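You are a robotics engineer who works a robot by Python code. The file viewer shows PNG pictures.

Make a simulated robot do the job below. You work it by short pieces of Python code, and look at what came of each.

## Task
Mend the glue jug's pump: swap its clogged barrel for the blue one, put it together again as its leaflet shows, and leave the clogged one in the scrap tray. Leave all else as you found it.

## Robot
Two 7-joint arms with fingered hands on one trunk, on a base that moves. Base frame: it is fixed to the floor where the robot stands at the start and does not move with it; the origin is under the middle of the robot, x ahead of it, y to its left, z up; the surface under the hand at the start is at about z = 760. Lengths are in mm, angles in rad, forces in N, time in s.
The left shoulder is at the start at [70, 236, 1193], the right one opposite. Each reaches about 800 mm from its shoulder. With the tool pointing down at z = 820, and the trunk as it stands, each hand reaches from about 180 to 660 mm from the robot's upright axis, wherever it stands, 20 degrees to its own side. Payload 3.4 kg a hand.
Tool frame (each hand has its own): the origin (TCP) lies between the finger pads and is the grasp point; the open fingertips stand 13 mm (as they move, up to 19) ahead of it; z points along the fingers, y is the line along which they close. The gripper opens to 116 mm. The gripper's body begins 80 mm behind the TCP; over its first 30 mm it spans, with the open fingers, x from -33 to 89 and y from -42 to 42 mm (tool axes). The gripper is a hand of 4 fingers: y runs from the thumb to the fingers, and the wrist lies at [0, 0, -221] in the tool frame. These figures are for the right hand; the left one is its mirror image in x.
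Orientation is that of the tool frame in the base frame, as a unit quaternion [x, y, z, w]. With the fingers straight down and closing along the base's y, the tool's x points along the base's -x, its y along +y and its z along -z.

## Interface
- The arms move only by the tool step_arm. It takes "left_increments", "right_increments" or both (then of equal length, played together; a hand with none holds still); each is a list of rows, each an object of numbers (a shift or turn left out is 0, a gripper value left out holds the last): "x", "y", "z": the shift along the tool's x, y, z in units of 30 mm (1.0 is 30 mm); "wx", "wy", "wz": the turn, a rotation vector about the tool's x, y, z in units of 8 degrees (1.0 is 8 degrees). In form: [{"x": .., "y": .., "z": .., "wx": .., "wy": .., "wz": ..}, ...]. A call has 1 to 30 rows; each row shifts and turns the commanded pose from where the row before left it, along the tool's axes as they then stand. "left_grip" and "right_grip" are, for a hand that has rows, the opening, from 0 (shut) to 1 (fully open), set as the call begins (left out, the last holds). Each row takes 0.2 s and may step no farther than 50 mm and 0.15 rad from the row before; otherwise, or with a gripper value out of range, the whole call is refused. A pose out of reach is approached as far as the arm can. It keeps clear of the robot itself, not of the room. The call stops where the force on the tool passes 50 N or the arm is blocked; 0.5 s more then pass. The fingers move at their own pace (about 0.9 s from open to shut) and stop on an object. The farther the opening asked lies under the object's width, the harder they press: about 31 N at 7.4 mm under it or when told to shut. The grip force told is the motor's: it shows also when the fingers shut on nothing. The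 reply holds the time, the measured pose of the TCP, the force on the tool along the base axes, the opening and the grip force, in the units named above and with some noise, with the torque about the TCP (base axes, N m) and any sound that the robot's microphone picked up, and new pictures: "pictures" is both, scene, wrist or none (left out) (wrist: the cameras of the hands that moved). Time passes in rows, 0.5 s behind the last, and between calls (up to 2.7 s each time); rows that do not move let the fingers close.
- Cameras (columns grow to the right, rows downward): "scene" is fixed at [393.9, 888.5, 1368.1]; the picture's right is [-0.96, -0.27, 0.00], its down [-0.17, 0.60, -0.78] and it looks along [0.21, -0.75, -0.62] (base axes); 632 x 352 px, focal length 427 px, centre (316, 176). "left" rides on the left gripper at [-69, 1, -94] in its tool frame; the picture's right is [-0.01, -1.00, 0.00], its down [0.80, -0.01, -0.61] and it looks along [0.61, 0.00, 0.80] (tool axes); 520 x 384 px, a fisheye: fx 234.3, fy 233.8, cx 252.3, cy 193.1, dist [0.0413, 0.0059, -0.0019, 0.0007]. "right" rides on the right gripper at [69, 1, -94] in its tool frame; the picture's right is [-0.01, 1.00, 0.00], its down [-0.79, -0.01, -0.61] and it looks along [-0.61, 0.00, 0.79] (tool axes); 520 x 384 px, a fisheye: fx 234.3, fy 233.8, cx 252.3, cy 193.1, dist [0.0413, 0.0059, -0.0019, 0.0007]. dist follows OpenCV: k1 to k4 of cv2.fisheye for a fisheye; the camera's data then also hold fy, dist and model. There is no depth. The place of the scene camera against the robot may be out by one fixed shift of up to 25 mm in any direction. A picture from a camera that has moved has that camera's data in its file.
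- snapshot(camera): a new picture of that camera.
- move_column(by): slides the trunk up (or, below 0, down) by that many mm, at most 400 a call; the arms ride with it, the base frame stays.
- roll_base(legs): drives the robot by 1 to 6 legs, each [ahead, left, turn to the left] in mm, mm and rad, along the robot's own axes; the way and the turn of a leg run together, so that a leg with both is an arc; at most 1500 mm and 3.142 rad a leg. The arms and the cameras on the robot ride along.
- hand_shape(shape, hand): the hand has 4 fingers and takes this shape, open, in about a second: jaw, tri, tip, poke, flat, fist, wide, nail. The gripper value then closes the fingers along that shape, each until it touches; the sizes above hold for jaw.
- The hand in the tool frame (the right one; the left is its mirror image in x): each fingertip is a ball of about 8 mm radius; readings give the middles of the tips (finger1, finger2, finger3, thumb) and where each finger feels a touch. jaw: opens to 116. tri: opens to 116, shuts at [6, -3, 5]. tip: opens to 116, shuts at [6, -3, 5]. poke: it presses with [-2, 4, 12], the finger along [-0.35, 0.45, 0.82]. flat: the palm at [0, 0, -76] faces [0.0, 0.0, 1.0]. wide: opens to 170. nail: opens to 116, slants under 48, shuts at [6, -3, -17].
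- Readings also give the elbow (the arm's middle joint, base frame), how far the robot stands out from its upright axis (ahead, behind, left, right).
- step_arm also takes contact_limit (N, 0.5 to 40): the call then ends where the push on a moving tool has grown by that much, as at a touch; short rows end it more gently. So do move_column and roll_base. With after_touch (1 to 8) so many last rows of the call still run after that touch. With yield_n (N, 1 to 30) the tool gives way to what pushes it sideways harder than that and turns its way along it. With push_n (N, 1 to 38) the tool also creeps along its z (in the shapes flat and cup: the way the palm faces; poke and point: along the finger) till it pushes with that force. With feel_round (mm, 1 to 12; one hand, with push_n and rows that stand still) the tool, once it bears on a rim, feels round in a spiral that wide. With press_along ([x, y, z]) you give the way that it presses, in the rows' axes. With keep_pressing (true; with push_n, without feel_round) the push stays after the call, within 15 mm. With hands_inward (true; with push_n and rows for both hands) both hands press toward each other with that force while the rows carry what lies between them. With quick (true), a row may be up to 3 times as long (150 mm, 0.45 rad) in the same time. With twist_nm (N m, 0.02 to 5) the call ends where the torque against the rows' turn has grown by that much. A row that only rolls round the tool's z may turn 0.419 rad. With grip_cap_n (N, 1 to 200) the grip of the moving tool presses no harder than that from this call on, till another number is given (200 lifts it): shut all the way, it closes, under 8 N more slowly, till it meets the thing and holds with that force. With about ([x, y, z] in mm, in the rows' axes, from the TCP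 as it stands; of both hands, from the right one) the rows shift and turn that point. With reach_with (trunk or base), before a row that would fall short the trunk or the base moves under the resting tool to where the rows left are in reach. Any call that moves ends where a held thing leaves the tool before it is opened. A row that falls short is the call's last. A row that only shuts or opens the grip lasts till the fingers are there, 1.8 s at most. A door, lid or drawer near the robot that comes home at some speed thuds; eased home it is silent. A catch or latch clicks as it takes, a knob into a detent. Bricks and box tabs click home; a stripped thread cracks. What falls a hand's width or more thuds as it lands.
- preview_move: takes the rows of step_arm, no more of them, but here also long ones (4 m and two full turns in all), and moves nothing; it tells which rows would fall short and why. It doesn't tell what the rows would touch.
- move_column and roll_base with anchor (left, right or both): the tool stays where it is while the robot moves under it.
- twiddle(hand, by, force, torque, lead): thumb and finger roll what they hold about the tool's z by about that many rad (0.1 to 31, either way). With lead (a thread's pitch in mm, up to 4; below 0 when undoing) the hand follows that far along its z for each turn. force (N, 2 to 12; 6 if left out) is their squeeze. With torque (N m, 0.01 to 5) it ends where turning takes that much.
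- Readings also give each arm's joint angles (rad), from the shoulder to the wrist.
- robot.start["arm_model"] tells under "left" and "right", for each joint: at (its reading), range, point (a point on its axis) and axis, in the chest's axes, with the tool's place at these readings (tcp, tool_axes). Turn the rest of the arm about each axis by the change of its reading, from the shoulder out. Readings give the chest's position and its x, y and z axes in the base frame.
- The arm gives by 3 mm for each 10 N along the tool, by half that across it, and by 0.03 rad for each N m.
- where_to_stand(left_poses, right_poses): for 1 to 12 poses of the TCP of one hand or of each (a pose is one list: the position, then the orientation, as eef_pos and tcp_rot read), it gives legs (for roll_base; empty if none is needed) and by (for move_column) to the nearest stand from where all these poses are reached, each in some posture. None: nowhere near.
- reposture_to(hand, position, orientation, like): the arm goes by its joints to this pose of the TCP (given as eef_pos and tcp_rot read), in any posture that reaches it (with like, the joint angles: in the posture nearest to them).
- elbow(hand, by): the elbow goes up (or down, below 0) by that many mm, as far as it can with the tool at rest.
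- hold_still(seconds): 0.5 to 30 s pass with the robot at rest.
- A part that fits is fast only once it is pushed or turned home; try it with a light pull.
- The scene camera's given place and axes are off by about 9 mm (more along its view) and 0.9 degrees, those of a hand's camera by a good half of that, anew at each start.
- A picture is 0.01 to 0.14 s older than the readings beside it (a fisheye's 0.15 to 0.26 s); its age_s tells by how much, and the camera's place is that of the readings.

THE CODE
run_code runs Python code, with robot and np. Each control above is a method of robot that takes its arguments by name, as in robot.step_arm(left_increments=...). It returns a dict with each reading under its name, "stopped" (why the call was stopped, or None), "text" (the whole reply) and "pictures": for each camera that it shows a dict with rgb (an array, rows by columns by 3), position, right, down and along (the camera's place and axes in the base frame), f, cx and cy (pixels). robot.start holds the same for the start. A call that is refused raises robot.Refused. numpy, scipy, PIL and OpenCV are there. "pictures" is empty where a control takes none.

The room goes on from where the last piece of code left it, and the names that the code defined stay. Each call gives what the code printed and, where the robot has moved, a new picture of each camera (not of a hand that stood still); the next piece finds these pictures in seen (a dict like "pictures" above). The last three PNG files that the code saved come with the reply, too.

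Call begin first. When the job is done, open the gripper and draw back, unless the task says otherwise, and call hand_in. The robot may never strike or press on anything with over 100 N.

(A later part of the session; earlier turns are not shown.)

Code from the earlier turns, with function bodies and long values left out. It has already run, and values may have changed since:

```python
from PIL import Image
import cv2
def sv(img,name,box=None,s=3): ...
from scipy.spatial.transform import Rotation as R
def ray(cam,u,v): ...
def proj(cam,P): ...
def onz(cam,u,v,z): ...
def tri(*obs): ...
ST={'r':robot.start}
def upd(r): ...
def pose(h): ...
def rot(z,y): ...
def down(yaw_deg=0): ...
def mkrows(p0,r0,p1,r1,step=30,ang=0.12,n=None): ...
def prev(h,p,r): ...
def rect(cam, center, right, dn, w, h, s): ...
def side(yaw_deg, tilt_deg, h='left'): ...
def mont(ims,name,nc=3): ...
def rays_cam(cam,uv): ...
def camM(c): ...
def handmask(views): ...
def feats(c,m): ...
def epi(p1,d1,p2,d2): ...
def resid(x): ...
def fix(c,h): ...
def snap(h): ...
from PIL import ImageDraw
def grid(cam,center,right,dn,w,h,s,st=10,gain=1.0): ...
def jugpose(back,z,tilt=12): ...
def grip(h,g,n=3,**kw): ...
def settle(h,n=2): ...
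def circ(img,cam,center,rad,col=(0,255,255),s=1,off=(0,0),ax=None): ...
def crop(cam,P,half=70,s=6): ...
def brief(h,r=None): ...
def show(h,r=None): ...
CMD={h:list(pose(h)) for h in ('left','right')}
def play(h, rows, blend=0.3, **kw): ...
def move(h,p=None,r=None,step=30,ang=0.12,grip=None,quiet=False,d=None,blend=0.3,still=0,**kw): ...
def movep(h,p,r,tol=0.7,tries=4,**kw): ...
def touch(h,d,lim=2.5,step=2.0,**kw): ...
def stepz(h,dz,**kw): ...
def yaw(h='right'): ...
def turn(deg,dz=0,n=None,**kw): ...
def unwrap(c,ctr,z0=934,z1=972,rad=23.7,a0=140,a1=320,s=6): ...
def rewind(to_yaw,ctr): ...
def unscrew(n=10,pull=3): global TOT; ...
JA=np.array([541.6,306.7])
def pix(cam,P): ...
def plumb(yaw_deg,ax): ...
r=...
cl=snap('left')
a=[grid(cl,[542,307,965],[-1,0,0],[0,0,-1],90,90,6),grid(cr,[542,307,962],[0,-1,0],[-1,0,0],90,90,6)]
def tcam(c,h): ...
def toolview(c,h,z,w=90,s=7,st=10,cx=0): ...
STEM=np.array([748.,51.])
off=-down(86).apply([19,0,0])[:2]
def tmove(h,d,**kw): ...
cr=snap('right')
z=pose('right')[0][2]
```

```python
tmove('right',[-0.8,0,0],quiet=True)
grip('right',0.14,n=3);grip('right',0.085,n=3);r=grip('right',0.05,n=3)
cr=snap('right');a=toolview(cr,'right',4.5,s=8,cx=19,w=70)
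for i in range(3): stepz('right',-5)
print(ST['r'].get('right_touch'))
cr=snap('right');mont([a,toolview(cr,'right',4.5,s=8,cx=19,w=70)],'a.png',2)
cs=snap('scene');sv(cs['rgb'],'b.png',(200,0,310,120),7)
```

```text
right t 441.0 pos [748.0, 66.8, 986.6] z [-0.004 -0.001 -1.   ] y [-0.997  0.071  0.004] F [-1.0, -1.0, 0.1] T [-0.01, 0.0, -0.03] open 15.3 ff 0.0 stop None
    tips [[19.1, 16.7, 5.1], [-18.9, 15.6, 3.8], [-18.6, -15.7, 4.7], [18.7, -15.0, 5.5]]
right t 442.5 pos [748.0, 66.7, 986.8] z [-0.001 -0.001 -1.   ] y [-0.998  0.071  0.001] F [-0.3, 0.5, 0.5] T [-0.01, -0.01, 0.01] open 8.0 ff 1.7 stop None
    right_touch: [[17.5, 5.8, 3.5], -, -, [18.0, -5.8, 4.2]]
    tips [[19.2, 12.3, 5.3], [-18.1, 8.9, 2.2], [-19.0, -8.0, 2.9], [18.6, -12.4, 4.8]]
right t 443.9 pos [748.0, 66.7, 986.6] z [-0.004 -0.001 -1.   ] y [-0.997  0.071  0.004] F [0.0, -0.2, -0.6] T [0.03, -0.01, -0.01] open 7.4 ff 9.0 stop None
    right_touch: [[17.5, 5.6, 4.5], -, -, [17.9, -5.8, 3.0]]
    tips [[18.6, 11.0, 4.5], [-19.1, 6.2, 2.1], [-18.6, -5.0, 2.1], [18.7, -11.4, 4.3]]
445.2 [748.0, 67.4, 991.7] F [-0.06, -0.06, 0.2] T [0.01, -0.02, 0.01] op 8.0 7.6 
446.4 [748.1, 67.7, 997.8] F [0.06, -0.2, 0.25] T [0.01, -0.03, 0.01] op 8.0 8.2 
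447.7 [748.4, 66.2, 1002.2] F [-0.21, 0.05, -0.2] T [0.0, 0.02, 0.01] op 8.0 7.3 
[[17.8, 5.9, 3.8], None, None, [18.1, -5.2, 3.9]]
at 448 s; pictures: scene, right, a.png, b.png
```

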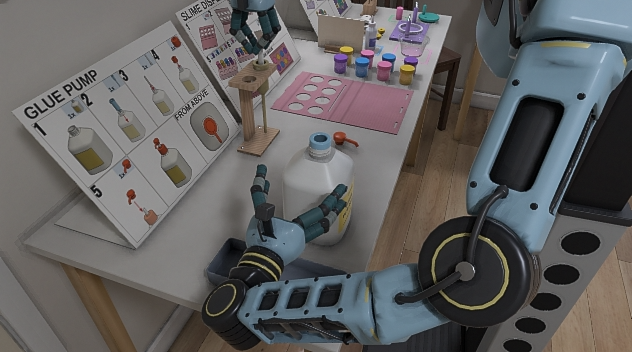

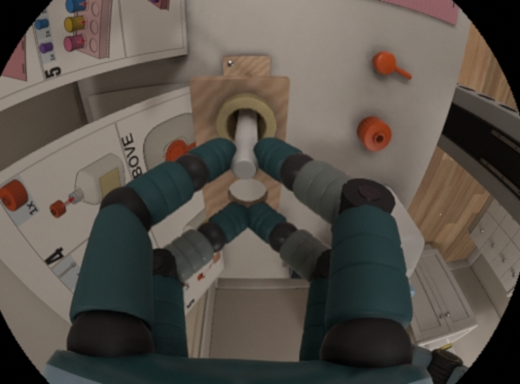

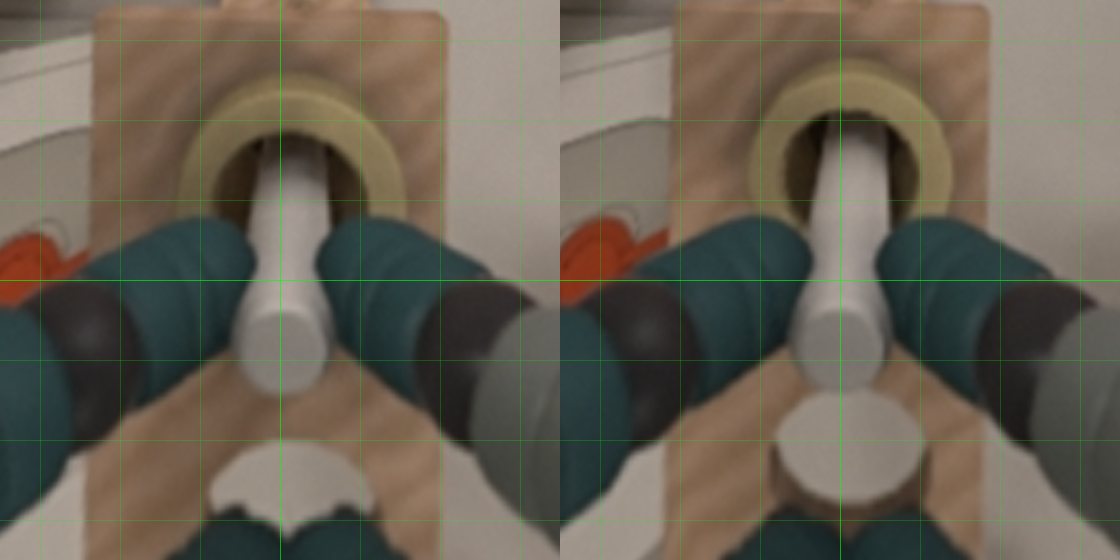

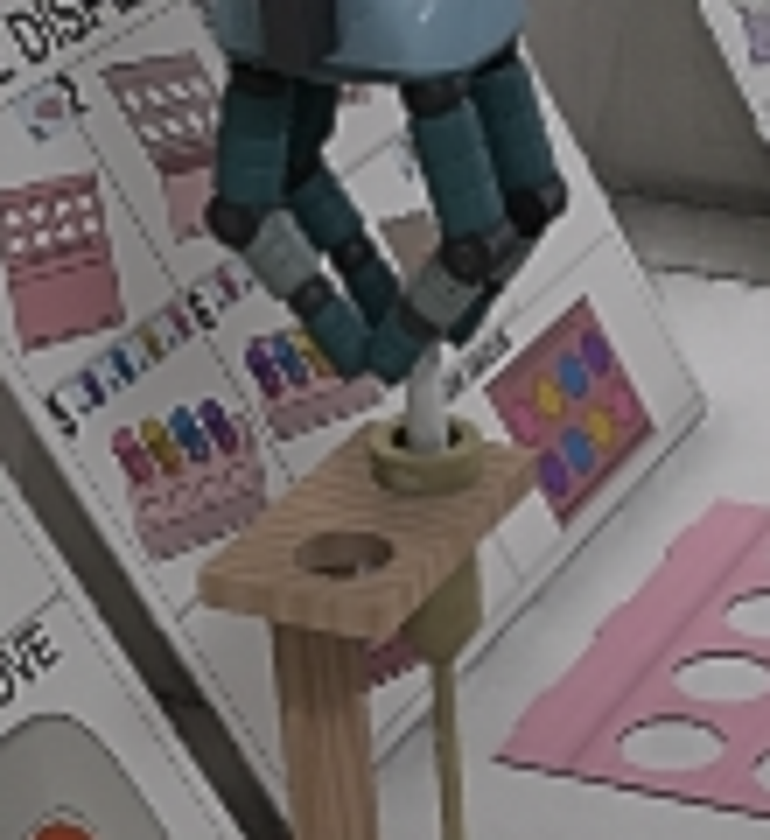

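```python
grip('right',0.015,n=3)
touch('right',[0,0,58],3,3)
cs0=snap('scene')
move('right',d=[0,0,25],step=5,still=2)
cr=snap('right');cs=snap('scene')
mont([cv2.resize(x['rgb'][0:120,200:310],None,fx=6,fy=6,interpolation=cv2.INTER_CUBIC) for x in (cs0,cs)],'b.png',2)
Image.fromarray(toolview(cr,'right',80,s=8,cx=19,w=70)).save('a.png')
```

```text
right t 448.9 pos [748.4, 66.3, 1002.1] z [-0.001 -0.001 -1.   ] y [-0.998  0.071  0.001] F [-0.2, -0.1, -0.2] T [0.01, -0.02, 0.01] open 7.7 ff 13.8 stop None
    right_touch: [[17.5, 5.5, 4.4], -, -, [17.0, -6.3, 4.1]]
    tips [[19.4, 9.0, 4.3], [-18.8, 6.1, 2.5], [-19.3, -3.5, 1.9], [18.7, -11.4, 4.3]]
right t 453.6 pos [748.1, 67.8, 1060.0] z [-0.004 -0.001 -1.   ] y [-0.997  0.071  0.004] F [-1.1, 0.7, -0.1] T [0.02, 0.01, 0.02] open 7.6 ff 14.4 stop None
    right_touch: [[16.8, 5.5, 4.5], -, -, [17.6, -6.4, 4.7]]
right t 455.6 pos [746.6, 66.3, 1085.2] z [-0.001 -0.001 -1.   ] y [-0.998  0.071  0.001] F [-0.2, 0.7, -0.2] T [-0.02, -0.01, -0.01] open 7.6 ff 13.8 stop None
    right_touch: [[18.2, 5.0, 3.6], -, -, [17.0, -5.8, 4.4]]
at 456 s; pictures: scene, right, b.png, a.png
```

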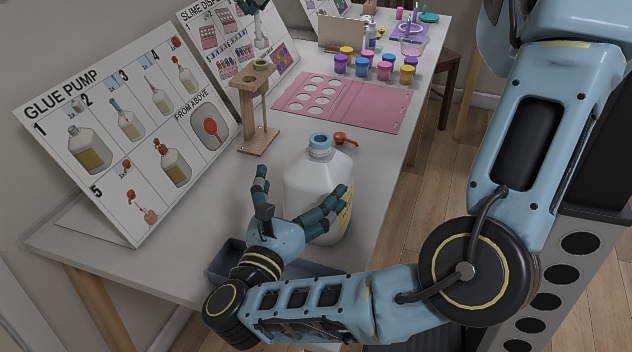

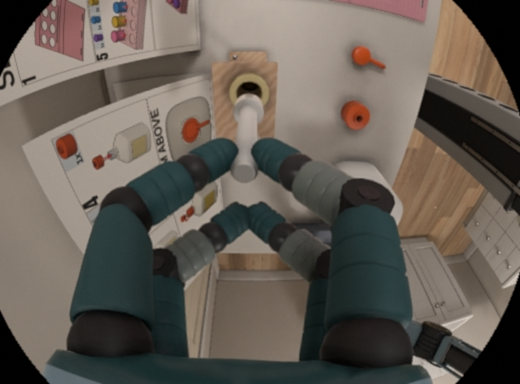

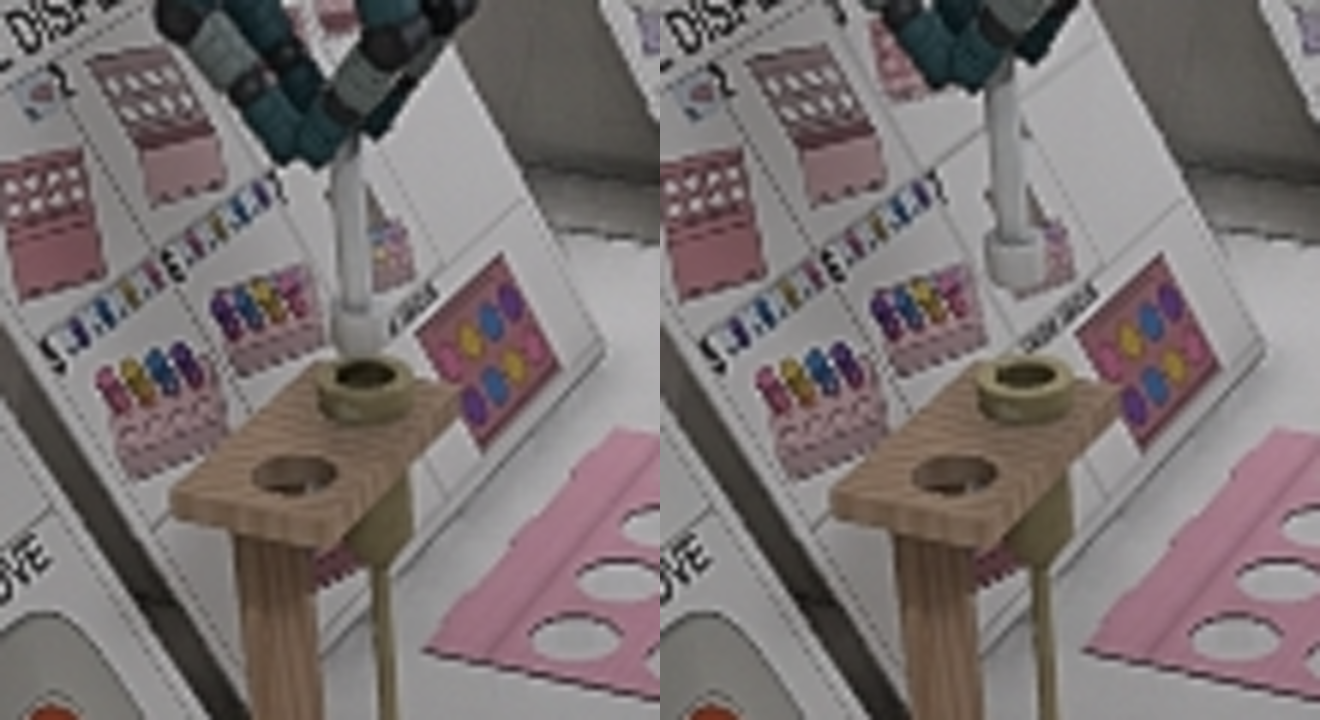

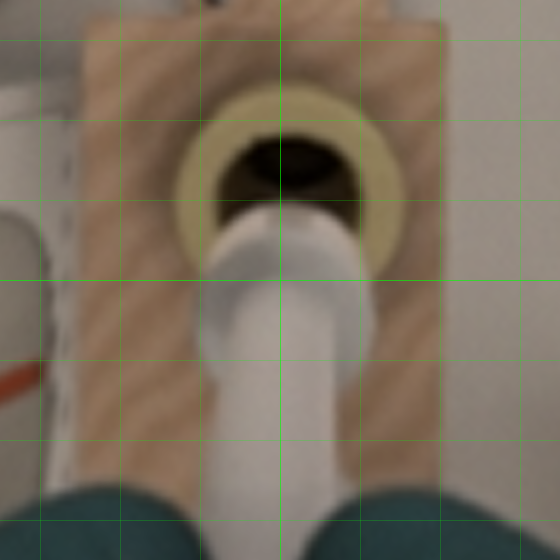

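```python
off=-down(86).apply([18.3,0,0])[:2]
move('right',[*(JA+off),1085],down(86),step=12,quiet=True)
move('right',[*(JA+off),1060],down(86),step=5,still=3)
cl=snap('left');cr=snap('right')
mont([grid(cl,[542,307,985],[-1,0,0],[0,0,-1],70,90,8),grid(cr,[542,307,962],[0,-1,0],[-1,0,0],70,90,8),grid(cr,[542,307,977],[0,-1,0],[-1,0,0],70,90,8)],'a.png',3)
```

```text
right t 464.1 pos [544.3, 327.7, 1061.5] z [-0.001 -0.001 -1.   ] y [-0.998  0.071  0.001] F [0.0, -0.1, -0.1] T [0.01, 0.03, 0.02] open 7.2 ff 13.9 stop None
    right_touch: [[15.5, 4.8, 4.0], -, -, [16.5, -5.9, 4.1]]
at 464 s; pictures: scene, right, a.png
```

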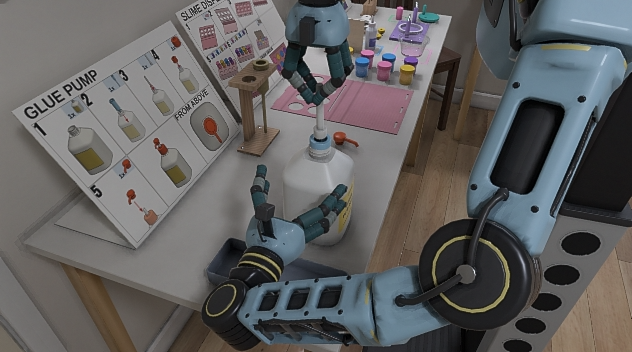

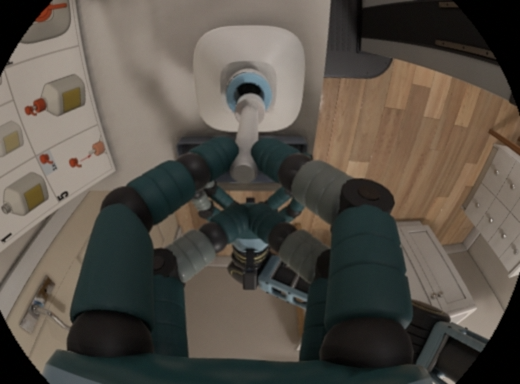

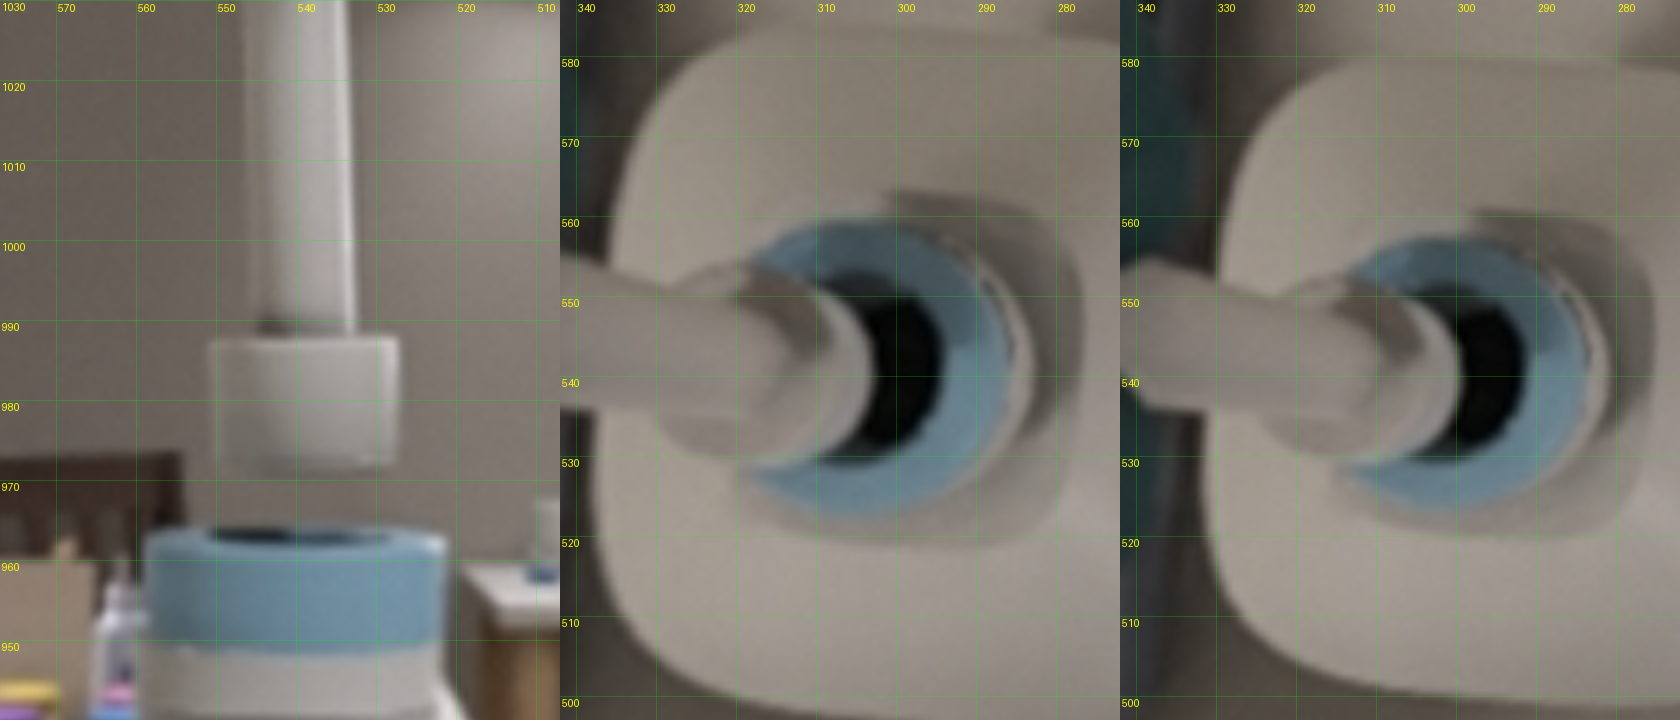

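```python
move('right',d=[1.2,-6.0,-5],step=4,still=3,grip=0.04,blend=0)
cl=snap('left');cr=snap('right')
mont([grid(cl,[542,307,985],[-1,0,0],[0,0,-1],70,90,8),grid(cr,[542,307,962],[0,-1,0],[-1,0,0],70,90,8),toolview(cr,'right',4.5,s=8,cx=19,w=90)[:,80:640]],'a.png',3)
```

```text
right t 465.8 pos [544.4, 319.8, 1054.3] z [-0.001 -0.001 -1.   ] y [-0.998  0.071  0.001] F [0.3, 0.2, 0.0] T [0.0, 0.01, 0.01] open 7.7 ff 5.7 stop None
    right_touch: [[16.0, 4.2, 3.9], -, -, [16.7, -5.9, 4.0]]
at 466 s; pictures: scene, right, a.png
```

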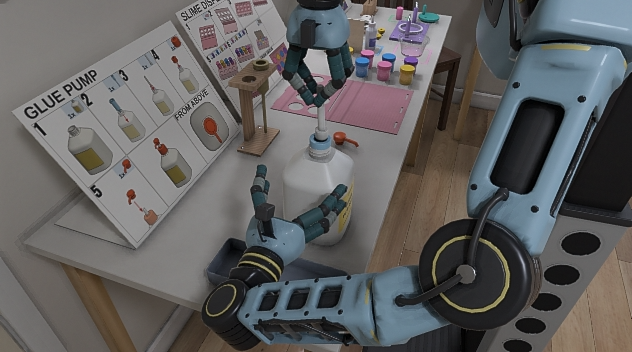

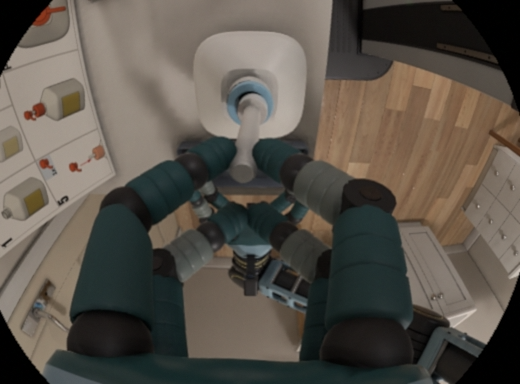

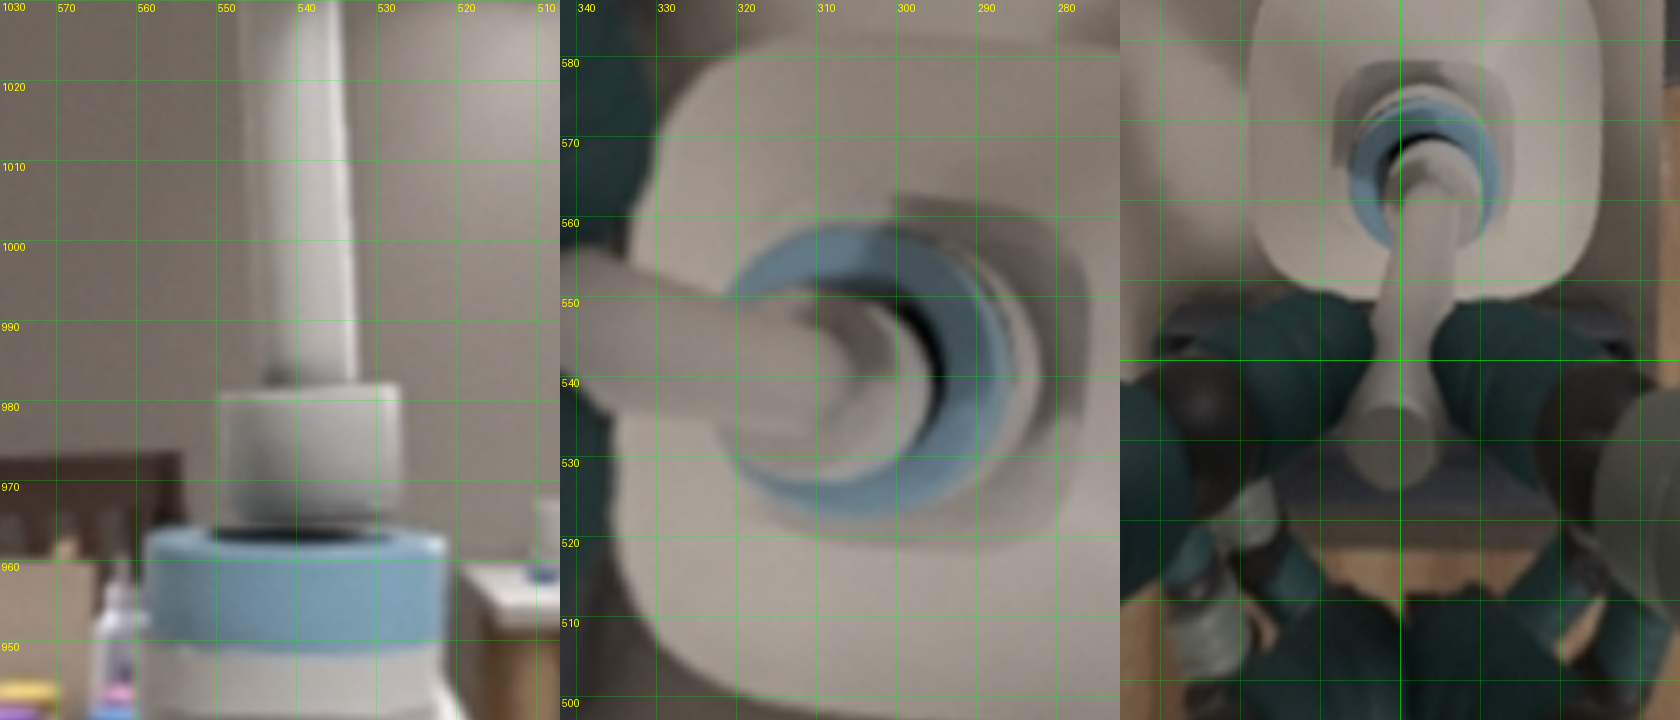

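```python
p,r=CMD['right']
move('right',p+[-1.9,-0.7,0.5],R.from_euler('y',-2.5,degrees=True)*r,still=3,blend=0)
cl=snap('left');cr=snap('right')
mont([grid(cl,[542,307,985],[-1,0,0],[0,0,-1],70,90,8),grid(cr,[542,307,962],[0,-1,0],[-1,0,0],70,90,8)],'a.png',2)
```

```text
right t 467.2 pos [543.1, 319.8, 1056.0] z [ 0.041  0.003 -0.999] y [-0.997  0.069 -0.041] F [-0.2, 0.4, 0.2] T [-0.02, -0.02, -0.03] open 7.5 ff 5.1 stop None
    right_touch: [[16.6, 5.7, 4.0], -, -, [16.2, -6.0, 3.2]]
at 467 s; pictures: scene, a.png
```

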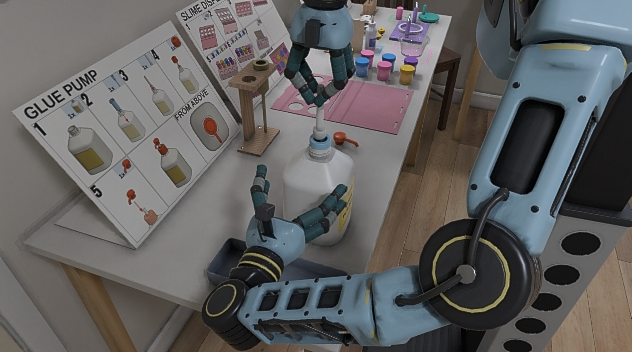

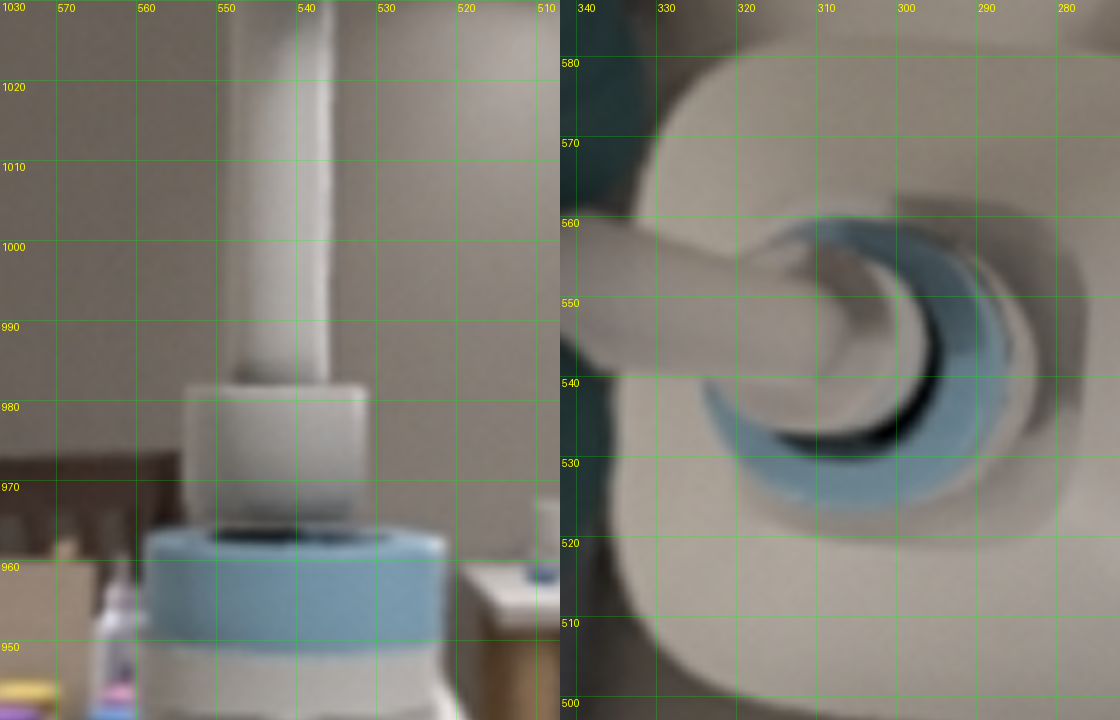

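```python
move('right',d=[-2.2,-0.8,0],still=3,blend=0)
cl=snap('left');cr=snap('right')
mont([grid(cl,[542,307,985],[-1,0,0],[0,0,-1],70,90,8),grid(cr,[542,307,962],[0,-1,0],[-1,0,0],70,90,8)],'a.png',2)
```

```text
right t 468.7 pos [539.9, 320.2, 1054.5] z [ 0.041  0.003 -0.999] y [-0.997  0.069 -0.041] F [0.6, 0.1, 0.0] T [0.02, -0.02, 0.02] open 7.3 ff 5.1 stop None
    right_touch: [[15.6, 5.2, 2.9], -, -, [17.0, -6.0, 4.1]]
at 469 s; pictures: scene, a.png
```

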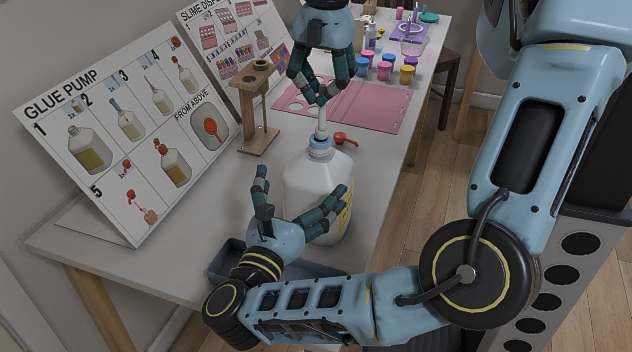

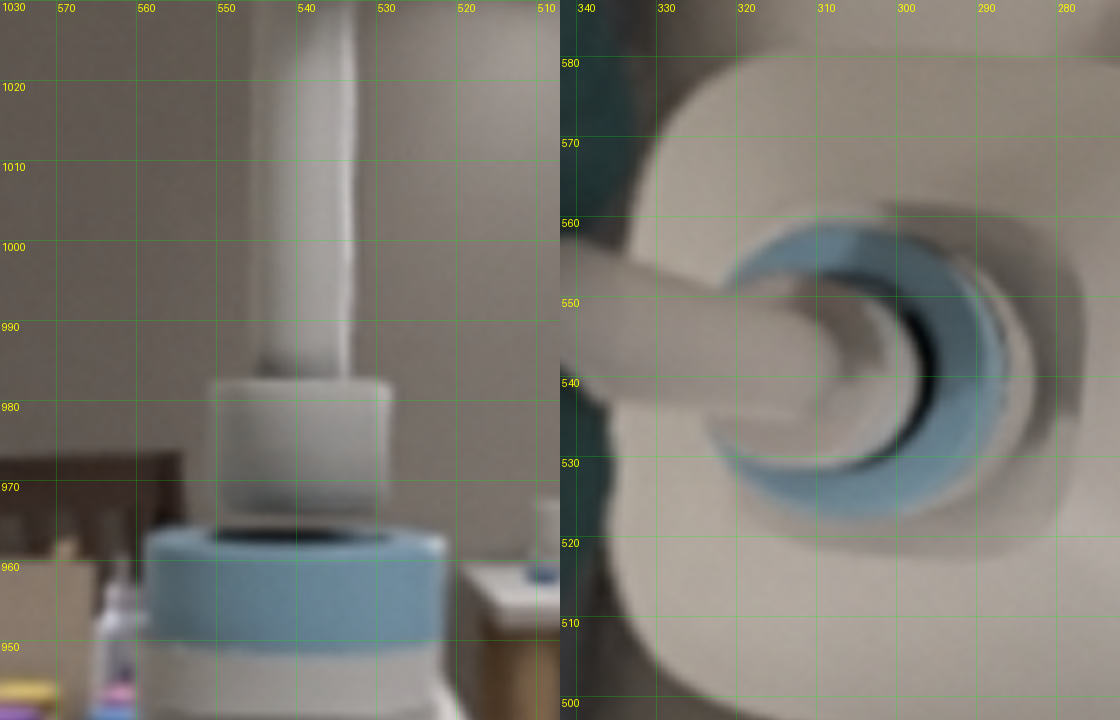

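```python
r=touch('right',[0.3,-0.3,-14],1.8,1.0)
cl=snap('left');a=grid(cl,[542,307,985],[-1,0,0],[0,0,-1],70,90,8)
if not r['stopped']:
    r=touch('right',[0,0,-45],2.0,2.0)
if not r['stopped']:
    r=touch('right',[0,0,-12],2.0,1.0)
cl=snap('left')
mont([a,grid(cl,[542,307,985],[-1,0,0],[0,0,-1],70,90,8)],'a.png',2)
```

```text
right t 472.3 pos [543.2, 318.8, 1042.4] z [ 0.041  0.003 -0.999] y [-0.997  0.069 -0.041] F [-0.5, 0.9, 0.0] T [-0.02, -0.03, -0.01] open 7.2 ff 4.7 stop None
    right_touch: [[16.0, 5.5, 3.8], -, -, [17.3, -6.0, 4.5]]
right t 477.6 pos [540.3, 319.2, 997.2] z [ 0.041  0.003 -0.999] y [-0.997  0.069 -0.041] F [-0.6, 0.1, -0.7] T [0.01, 0.01, 0.0] open 7.1 ff 4.8 stop None
    right_touch: [[16.4, 5.8, 4.3], -, -, [15.9, -5.5, 4.1]]
right t 479.9 pos [541.5, 318.6, 990.7] z [ 0.041  0.003 -0.999] y [-0.997  0.069 -0.041] F [0.0, 0.3, -0.2] T [-0.02, 0.02, -0.02] open 4.8 ff 5.6 stop stopped in row 9 (right hand): the force on the tool changed by as much as was asked; the commanded pose now lies on the row's line, as far along as the tool got
at 480 s; pictures: scene, right, a.png
```

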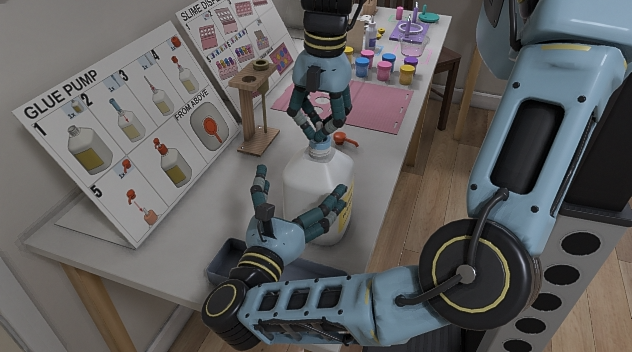

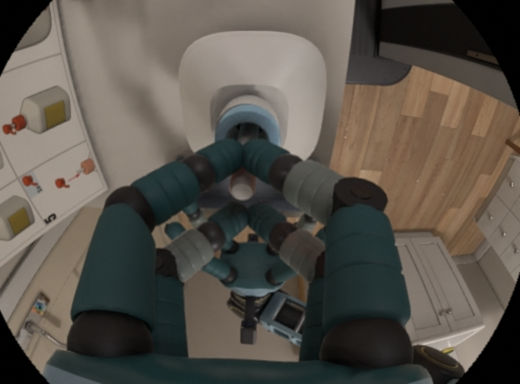

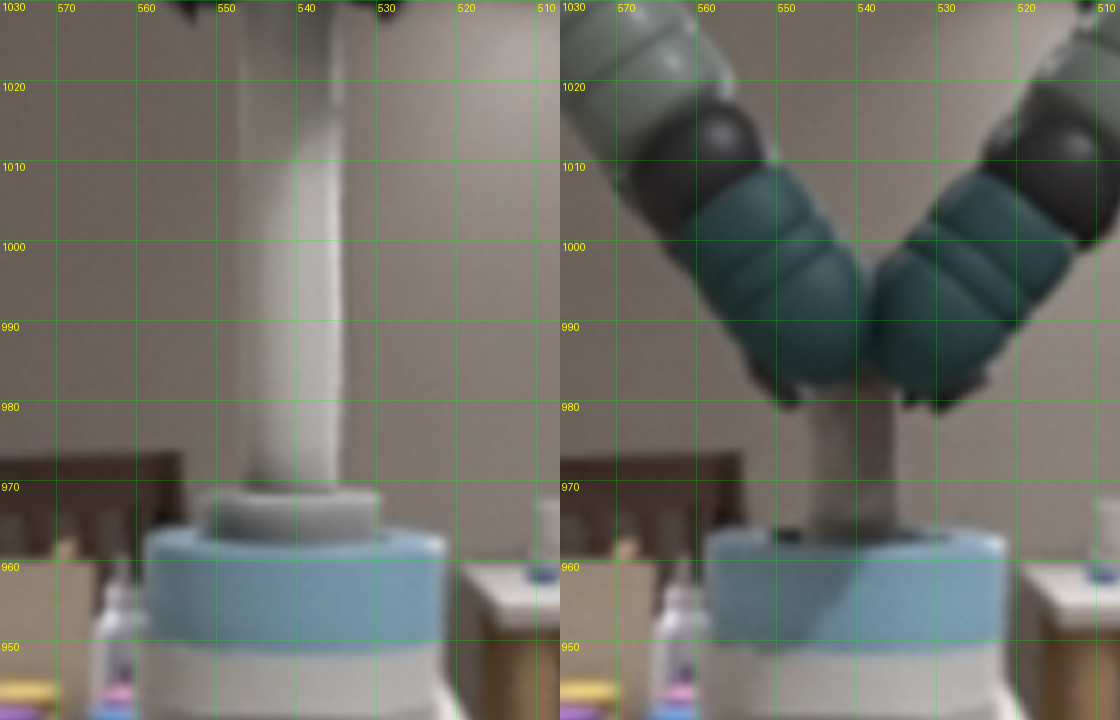

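```python
grip('right',0.3,n=3)
CMD['right']=list(pose('right'))
move('right',d=[0,0,50],step=8,quiet=True)
move('right',[*JA,1050],down(86),still=3)
cl=snap('left');cr=snap('right')
mont([grid(cl,[542,307,975],[-1,0,0],[0,0,-1],70,90,8),grid(cr,[542,307,962],[0,-1,0],[-1,0,0],70,90,8),grid(cr,[542,307,996.5],[0,-1,0],[-1,0,0],70,90,8)],'a.png',3)
```

```text
right t 481.3 pos [541.2, 319.0, 990.7] z [ 0.041  0.003 -0.999] y [-0.997  0.069 -0.041] F [-0.1, 0.0, 0.2] T [0.01, 0.02, 0.01] open 34.7 ff 0.1 stop None
    tips [[19.3, 25.2, 4.8], [-19.1, 24.6, 4.9], [-18.6, -24.3, 5.6], [19.0, -25.6, 4.6]]
right t 484.1 pos [541.9, 308.8, 1050.1] z [ 0.006 -0.    -1.   ] y [-0.998  0.069 -0.006] F [-0.7, 0.1, -0.2] T [-0.02, -0.01, 0.0] open 34.7 ff 0.1 stop None
at 484 s; pictures: scene, right, a.png
```

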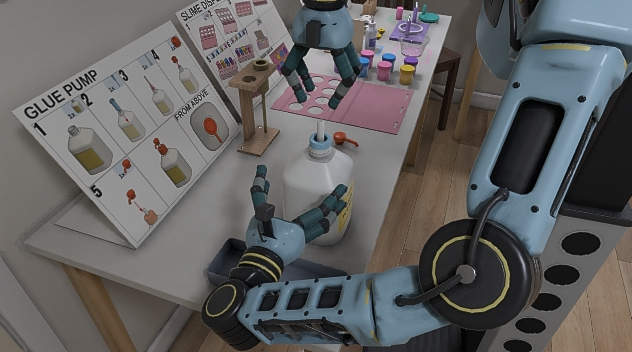

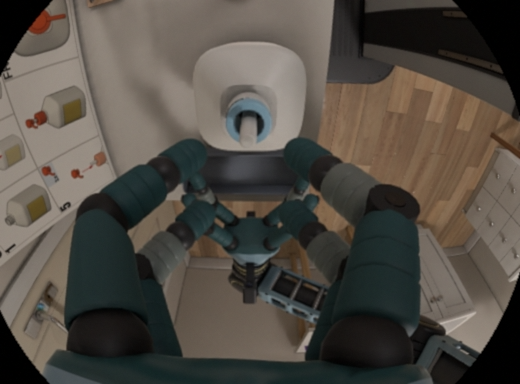

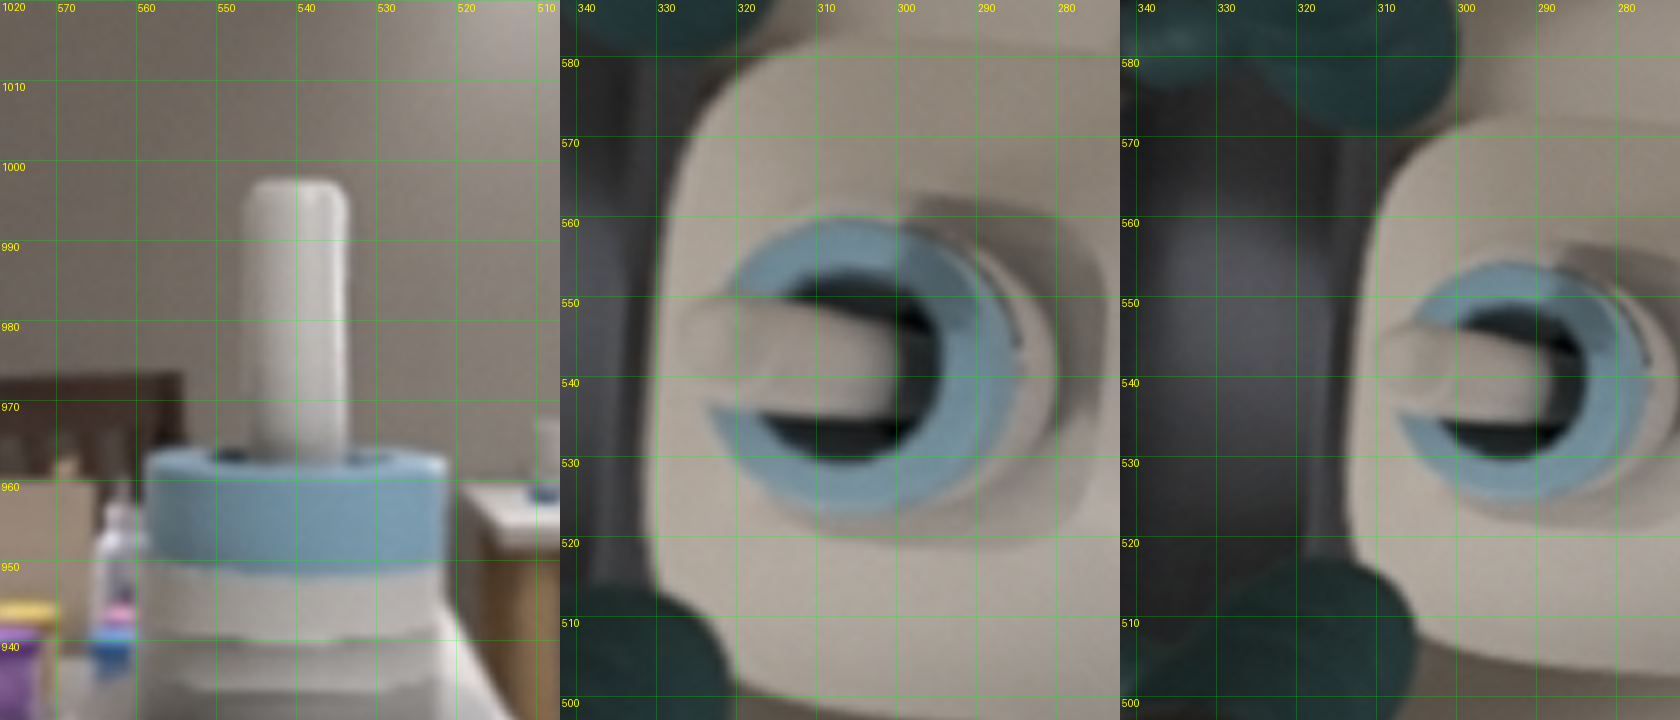

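```python
COL=np.array([560.2,139.7])
move('right',[*COL,1050],down(86),quiet=True,grip=0.5)
move('right',[*COL,840],down(86),step=20,still=3)
cr=snap('right');a=toolview(cr,'right',840-793)
move('right',[*COL,780],down(86),step=6,contact_limit=3,still=3)
cr=snap('right');mont([a,toolview(cr,'right',780-793)],'a.png',2)
```

```text
right t 488.7 pos [559.7, 138.7, 840.3] z [ 0.001 -0.004 -1.   ] y [-0.997  0.072 -0.002] F [-0.4, -0.1, 0.1] T [0.03, 0.02, 0.0] open 57.6 ff 0.1 stop None
right t 491.9 pos [560.4, 139.7, 780.9] z [ 0.001 -0.004 -1.   ] y [-0.997  0.072 -0.002] F [0.2, 0.4, -0.3] T [0.03, 0.01, 0.01] open 57.6 ff 0.0 stop None
at 492 s; pictures: scene, right, a.png
```

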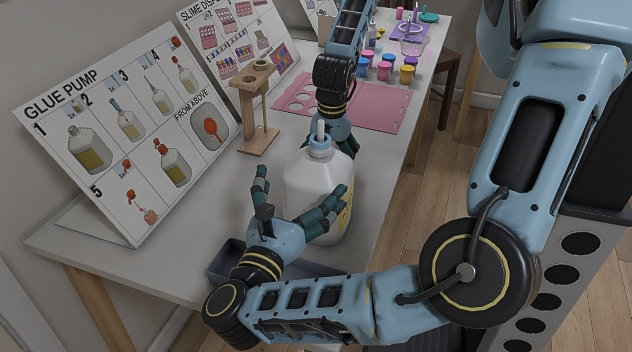

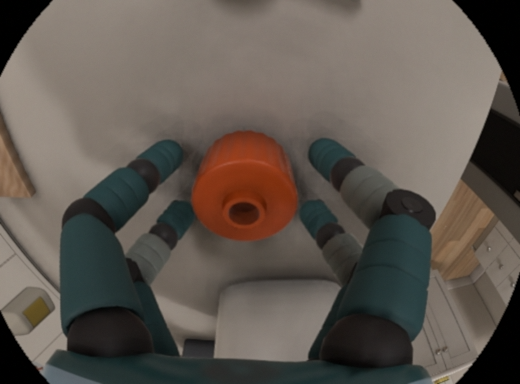

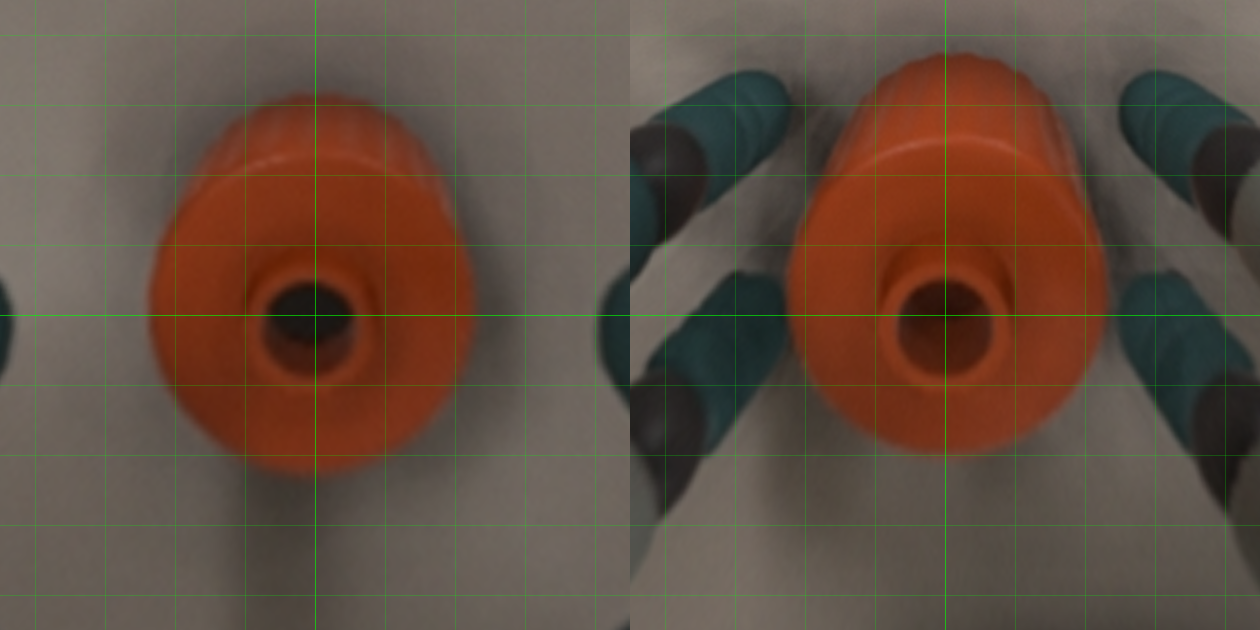

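```python
tmove('right',[1,0,0],quiet=True)
grip('right',0.31,n=3);grip('right',0.26,n=3);grip('right',0.225,n=3)
move('right',d=[0,0,30],step=8,quiet=True)
move('right',[*COL,1045],down(86),step=20,quiet=True)
move('right',[*JA,1045],down(86),step=15,quiet=True)
move('right',[*JA,1022],down(86),step=6,still=3)
cl=snap('left');cr=snap('right')
mont([grid(cl,[542,307,990],[-1,0,0],[0,0,-1],90,90,7),toolview(cr,'right',-12),toolview(cr,'right',1022-962)],'a.png',3)
```

```text
right t 493.9 pos [561.4, 138.4, 780.4] z [ 0.001 -0.004 -1.   ] y [-0.997  0.072 -0.002] F [0.2, 0.1, 0.0] T [0.0, -0.02, 0.0] open 35.5 ff 0.1 stop None
    tips [[18.8, 26.7, 4.6], [-18.8, 25.8, 5.3], [-19.5, -25.5, 4.4], [19.0, -26.5, 5.4]]
right t 495.5 pos [561.4, 138.5, 780.3] z [ 0.001 -0.004 -1.   ] y [-0.997  0.072 -0.002] F [1.5, 1.1, -0.4] T [-0.01, 0.02, 0.01] open 32.3 ff 9.0 stop None
    right_touch: [[15.4, 16.8, 4.8], [-14.5, 18.0, 4.0], [-16.3, -18.2, 4.0], [15.5, -17.8, 3.8]]
    tips [[18.9, 22.4, 4.0], [-17.9, 21.5, 3.5], [-18.4, -22.8, 3.8], [19.3, -23.1, 4.3]]
right t 496.5 pos [561.4, 138.5, 780.3] z [ 0.001 -0.004 -1.   ] y [-0.997  0.072 -0.002] F [-1.1, 0.2, -0.4] T [-0.03, 0.01, -0.02] open 31.4 ff 22.8 stop None
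    right_touch: [[15.5, 17.4, 4.6], [-16.4, 17.9, 4.5], [-16.9, -17.9, 3.7], [15.7, -17.6, 2.8]]
    tips [[18.9, 22.4, 4.0], [-19.2, 20.8, 3.7], [-19.0, -21.3, 4.4], [18.6, -20.8, 2.9]]
right t 506.1 pos [542.8, 306.7, 1021.6] z [ 0.004  0.001 -1.   ] y [-0.998  0.069 -0.004] F [0.3, -0.2, -0.6] T [0.0, 0.04, 0.02] open 31.3 ff 21.4 stop None
    right_touch: [[15.0, 18.1, 4.2], [-15.9, 16.4, 4.1], [-15.1, -19.4, 3.9], [16.3, -16.5, 4.0]]
at 506 s; pictures: scene, right, a.png
```

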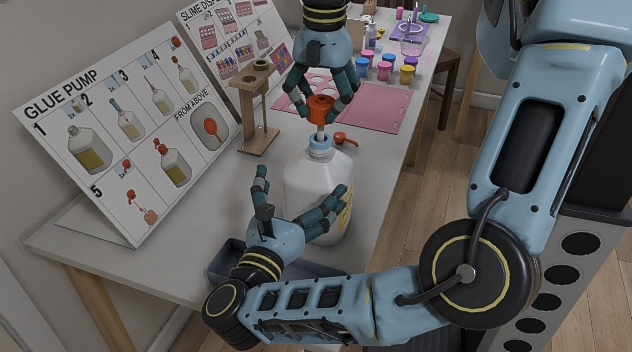

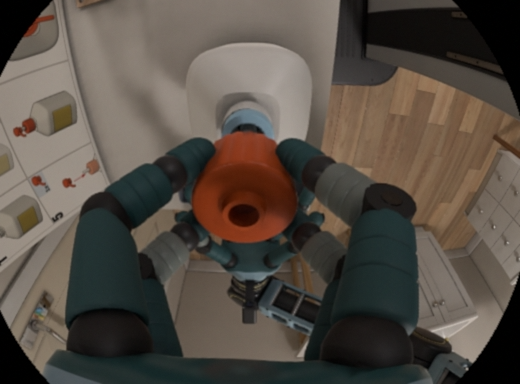

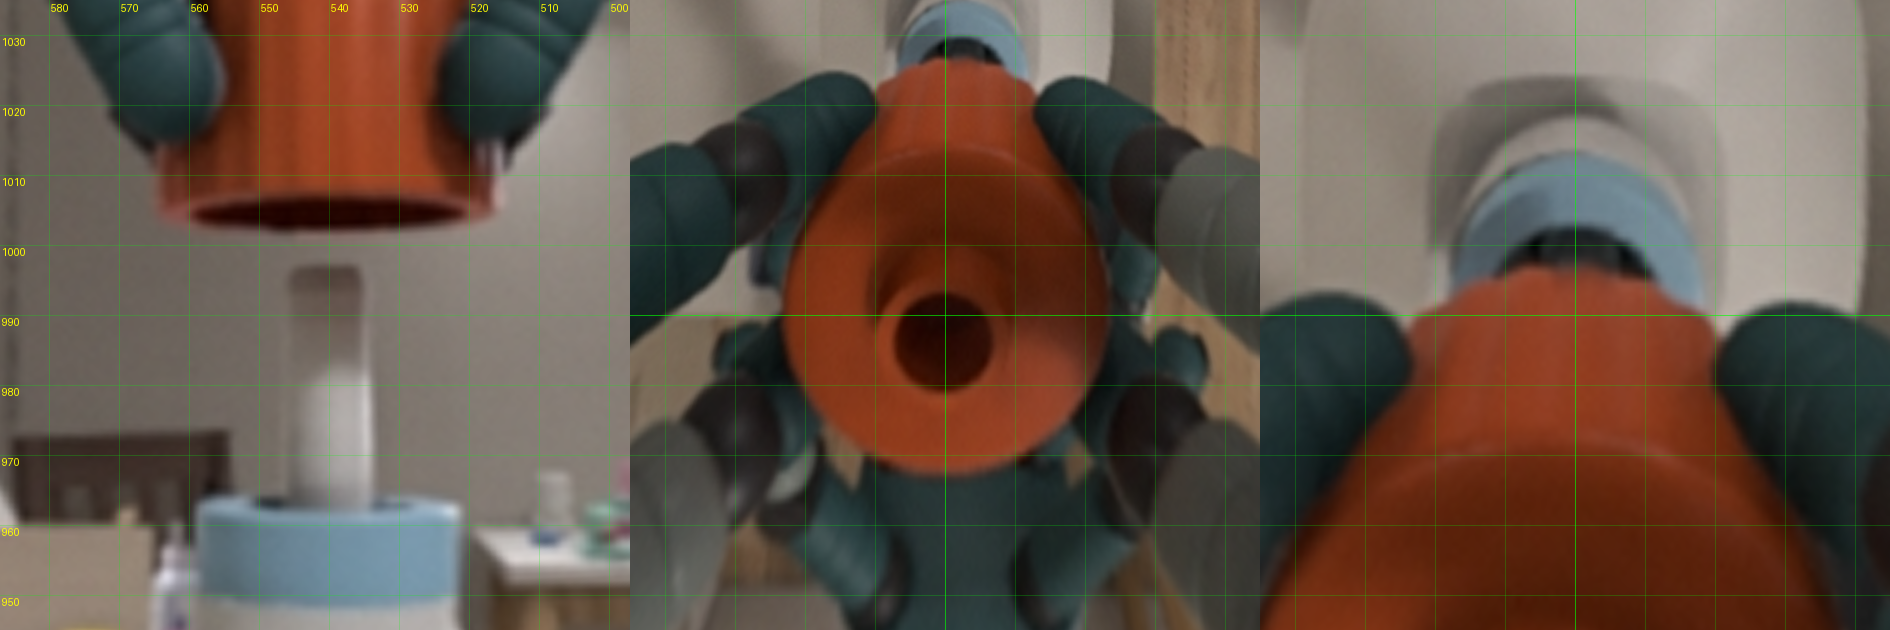

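```python
r=touch('right',[0,-0.4,-28],2.5,2.5)
if not r['stopped']: r=touch('right',[0,0,-22],2.5,1.0)
cl=snap('left');a=grid(cl,[542,307,975],[-1,0,0],[0,0,-1],90,100,7)
if not r['stopped']: r=touch('right',[0,0,-18],2.5,1.0)
settle('right',3);brief('right')
cl=snap('left');mont([a,grid(cl,[542,307,975],[-1,0,0],[0,0,-1],90,100,7)],'a.png',2)
```

```text
right t 509.1 pos [542.1, 308.3, 995.1] z [ 0.004  0.001 -1.   ] y [-0.998  0.069 -0.004] F [-0.8, 0.4, -0.2] T [0.0, 0.01, 0.0] open 31.3 ff 20.5 stop None
    right_touch: [[14.9, 18.2, 3.7], [-15.9, 17.2, 3.7], [-14.7, -18.7, 4.9], [15.1, -16.8, 3.7]]
right t 514.2 pos [541.8, 307.8, 972.1] z [ 0.004  0.001 -1.   ] y [-0.998  0.069 -0.004] F [0.1, 0.7, 0.4] T [0.02, 0.0, 0.03] open 31.4 ff 21.2 stop None
    right_touch: [[15.0, 18.3, 4.2], [-16.6, 17.0, 4.3], [-15.6, -18.8, 3.3], [15.7, -17.3, 2.7]]
right t 516.6 pos [542.2, 307.3, 964.9] z [ 0.004  0.001 -1.   ] y [-0.998  0.069 -0.004] F [-0.1, -2.6, -0.1] T [-0.01, -0.03, -0.02] open 31.4 ff 21.6 stop stopped in row 10 (right hand): the force on the tool changed by as much as was asked; the commanded pose now lies on the row's line, as far along as the tool got
    right_touch: [[15.1, 18.4, 4.9], [-16.5, 17.0, 3.9], [-15.4, -19.4, 2.5], [15.7, -17.0, 3.7]]
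517.8 [542.2, 307.4, 964.9] F [-0.28, -2.75, -0.16] T [-0.03, 0.0, -0.04] op 31.4 21.3
at 518 s; pictures: scene, right, a.png
```

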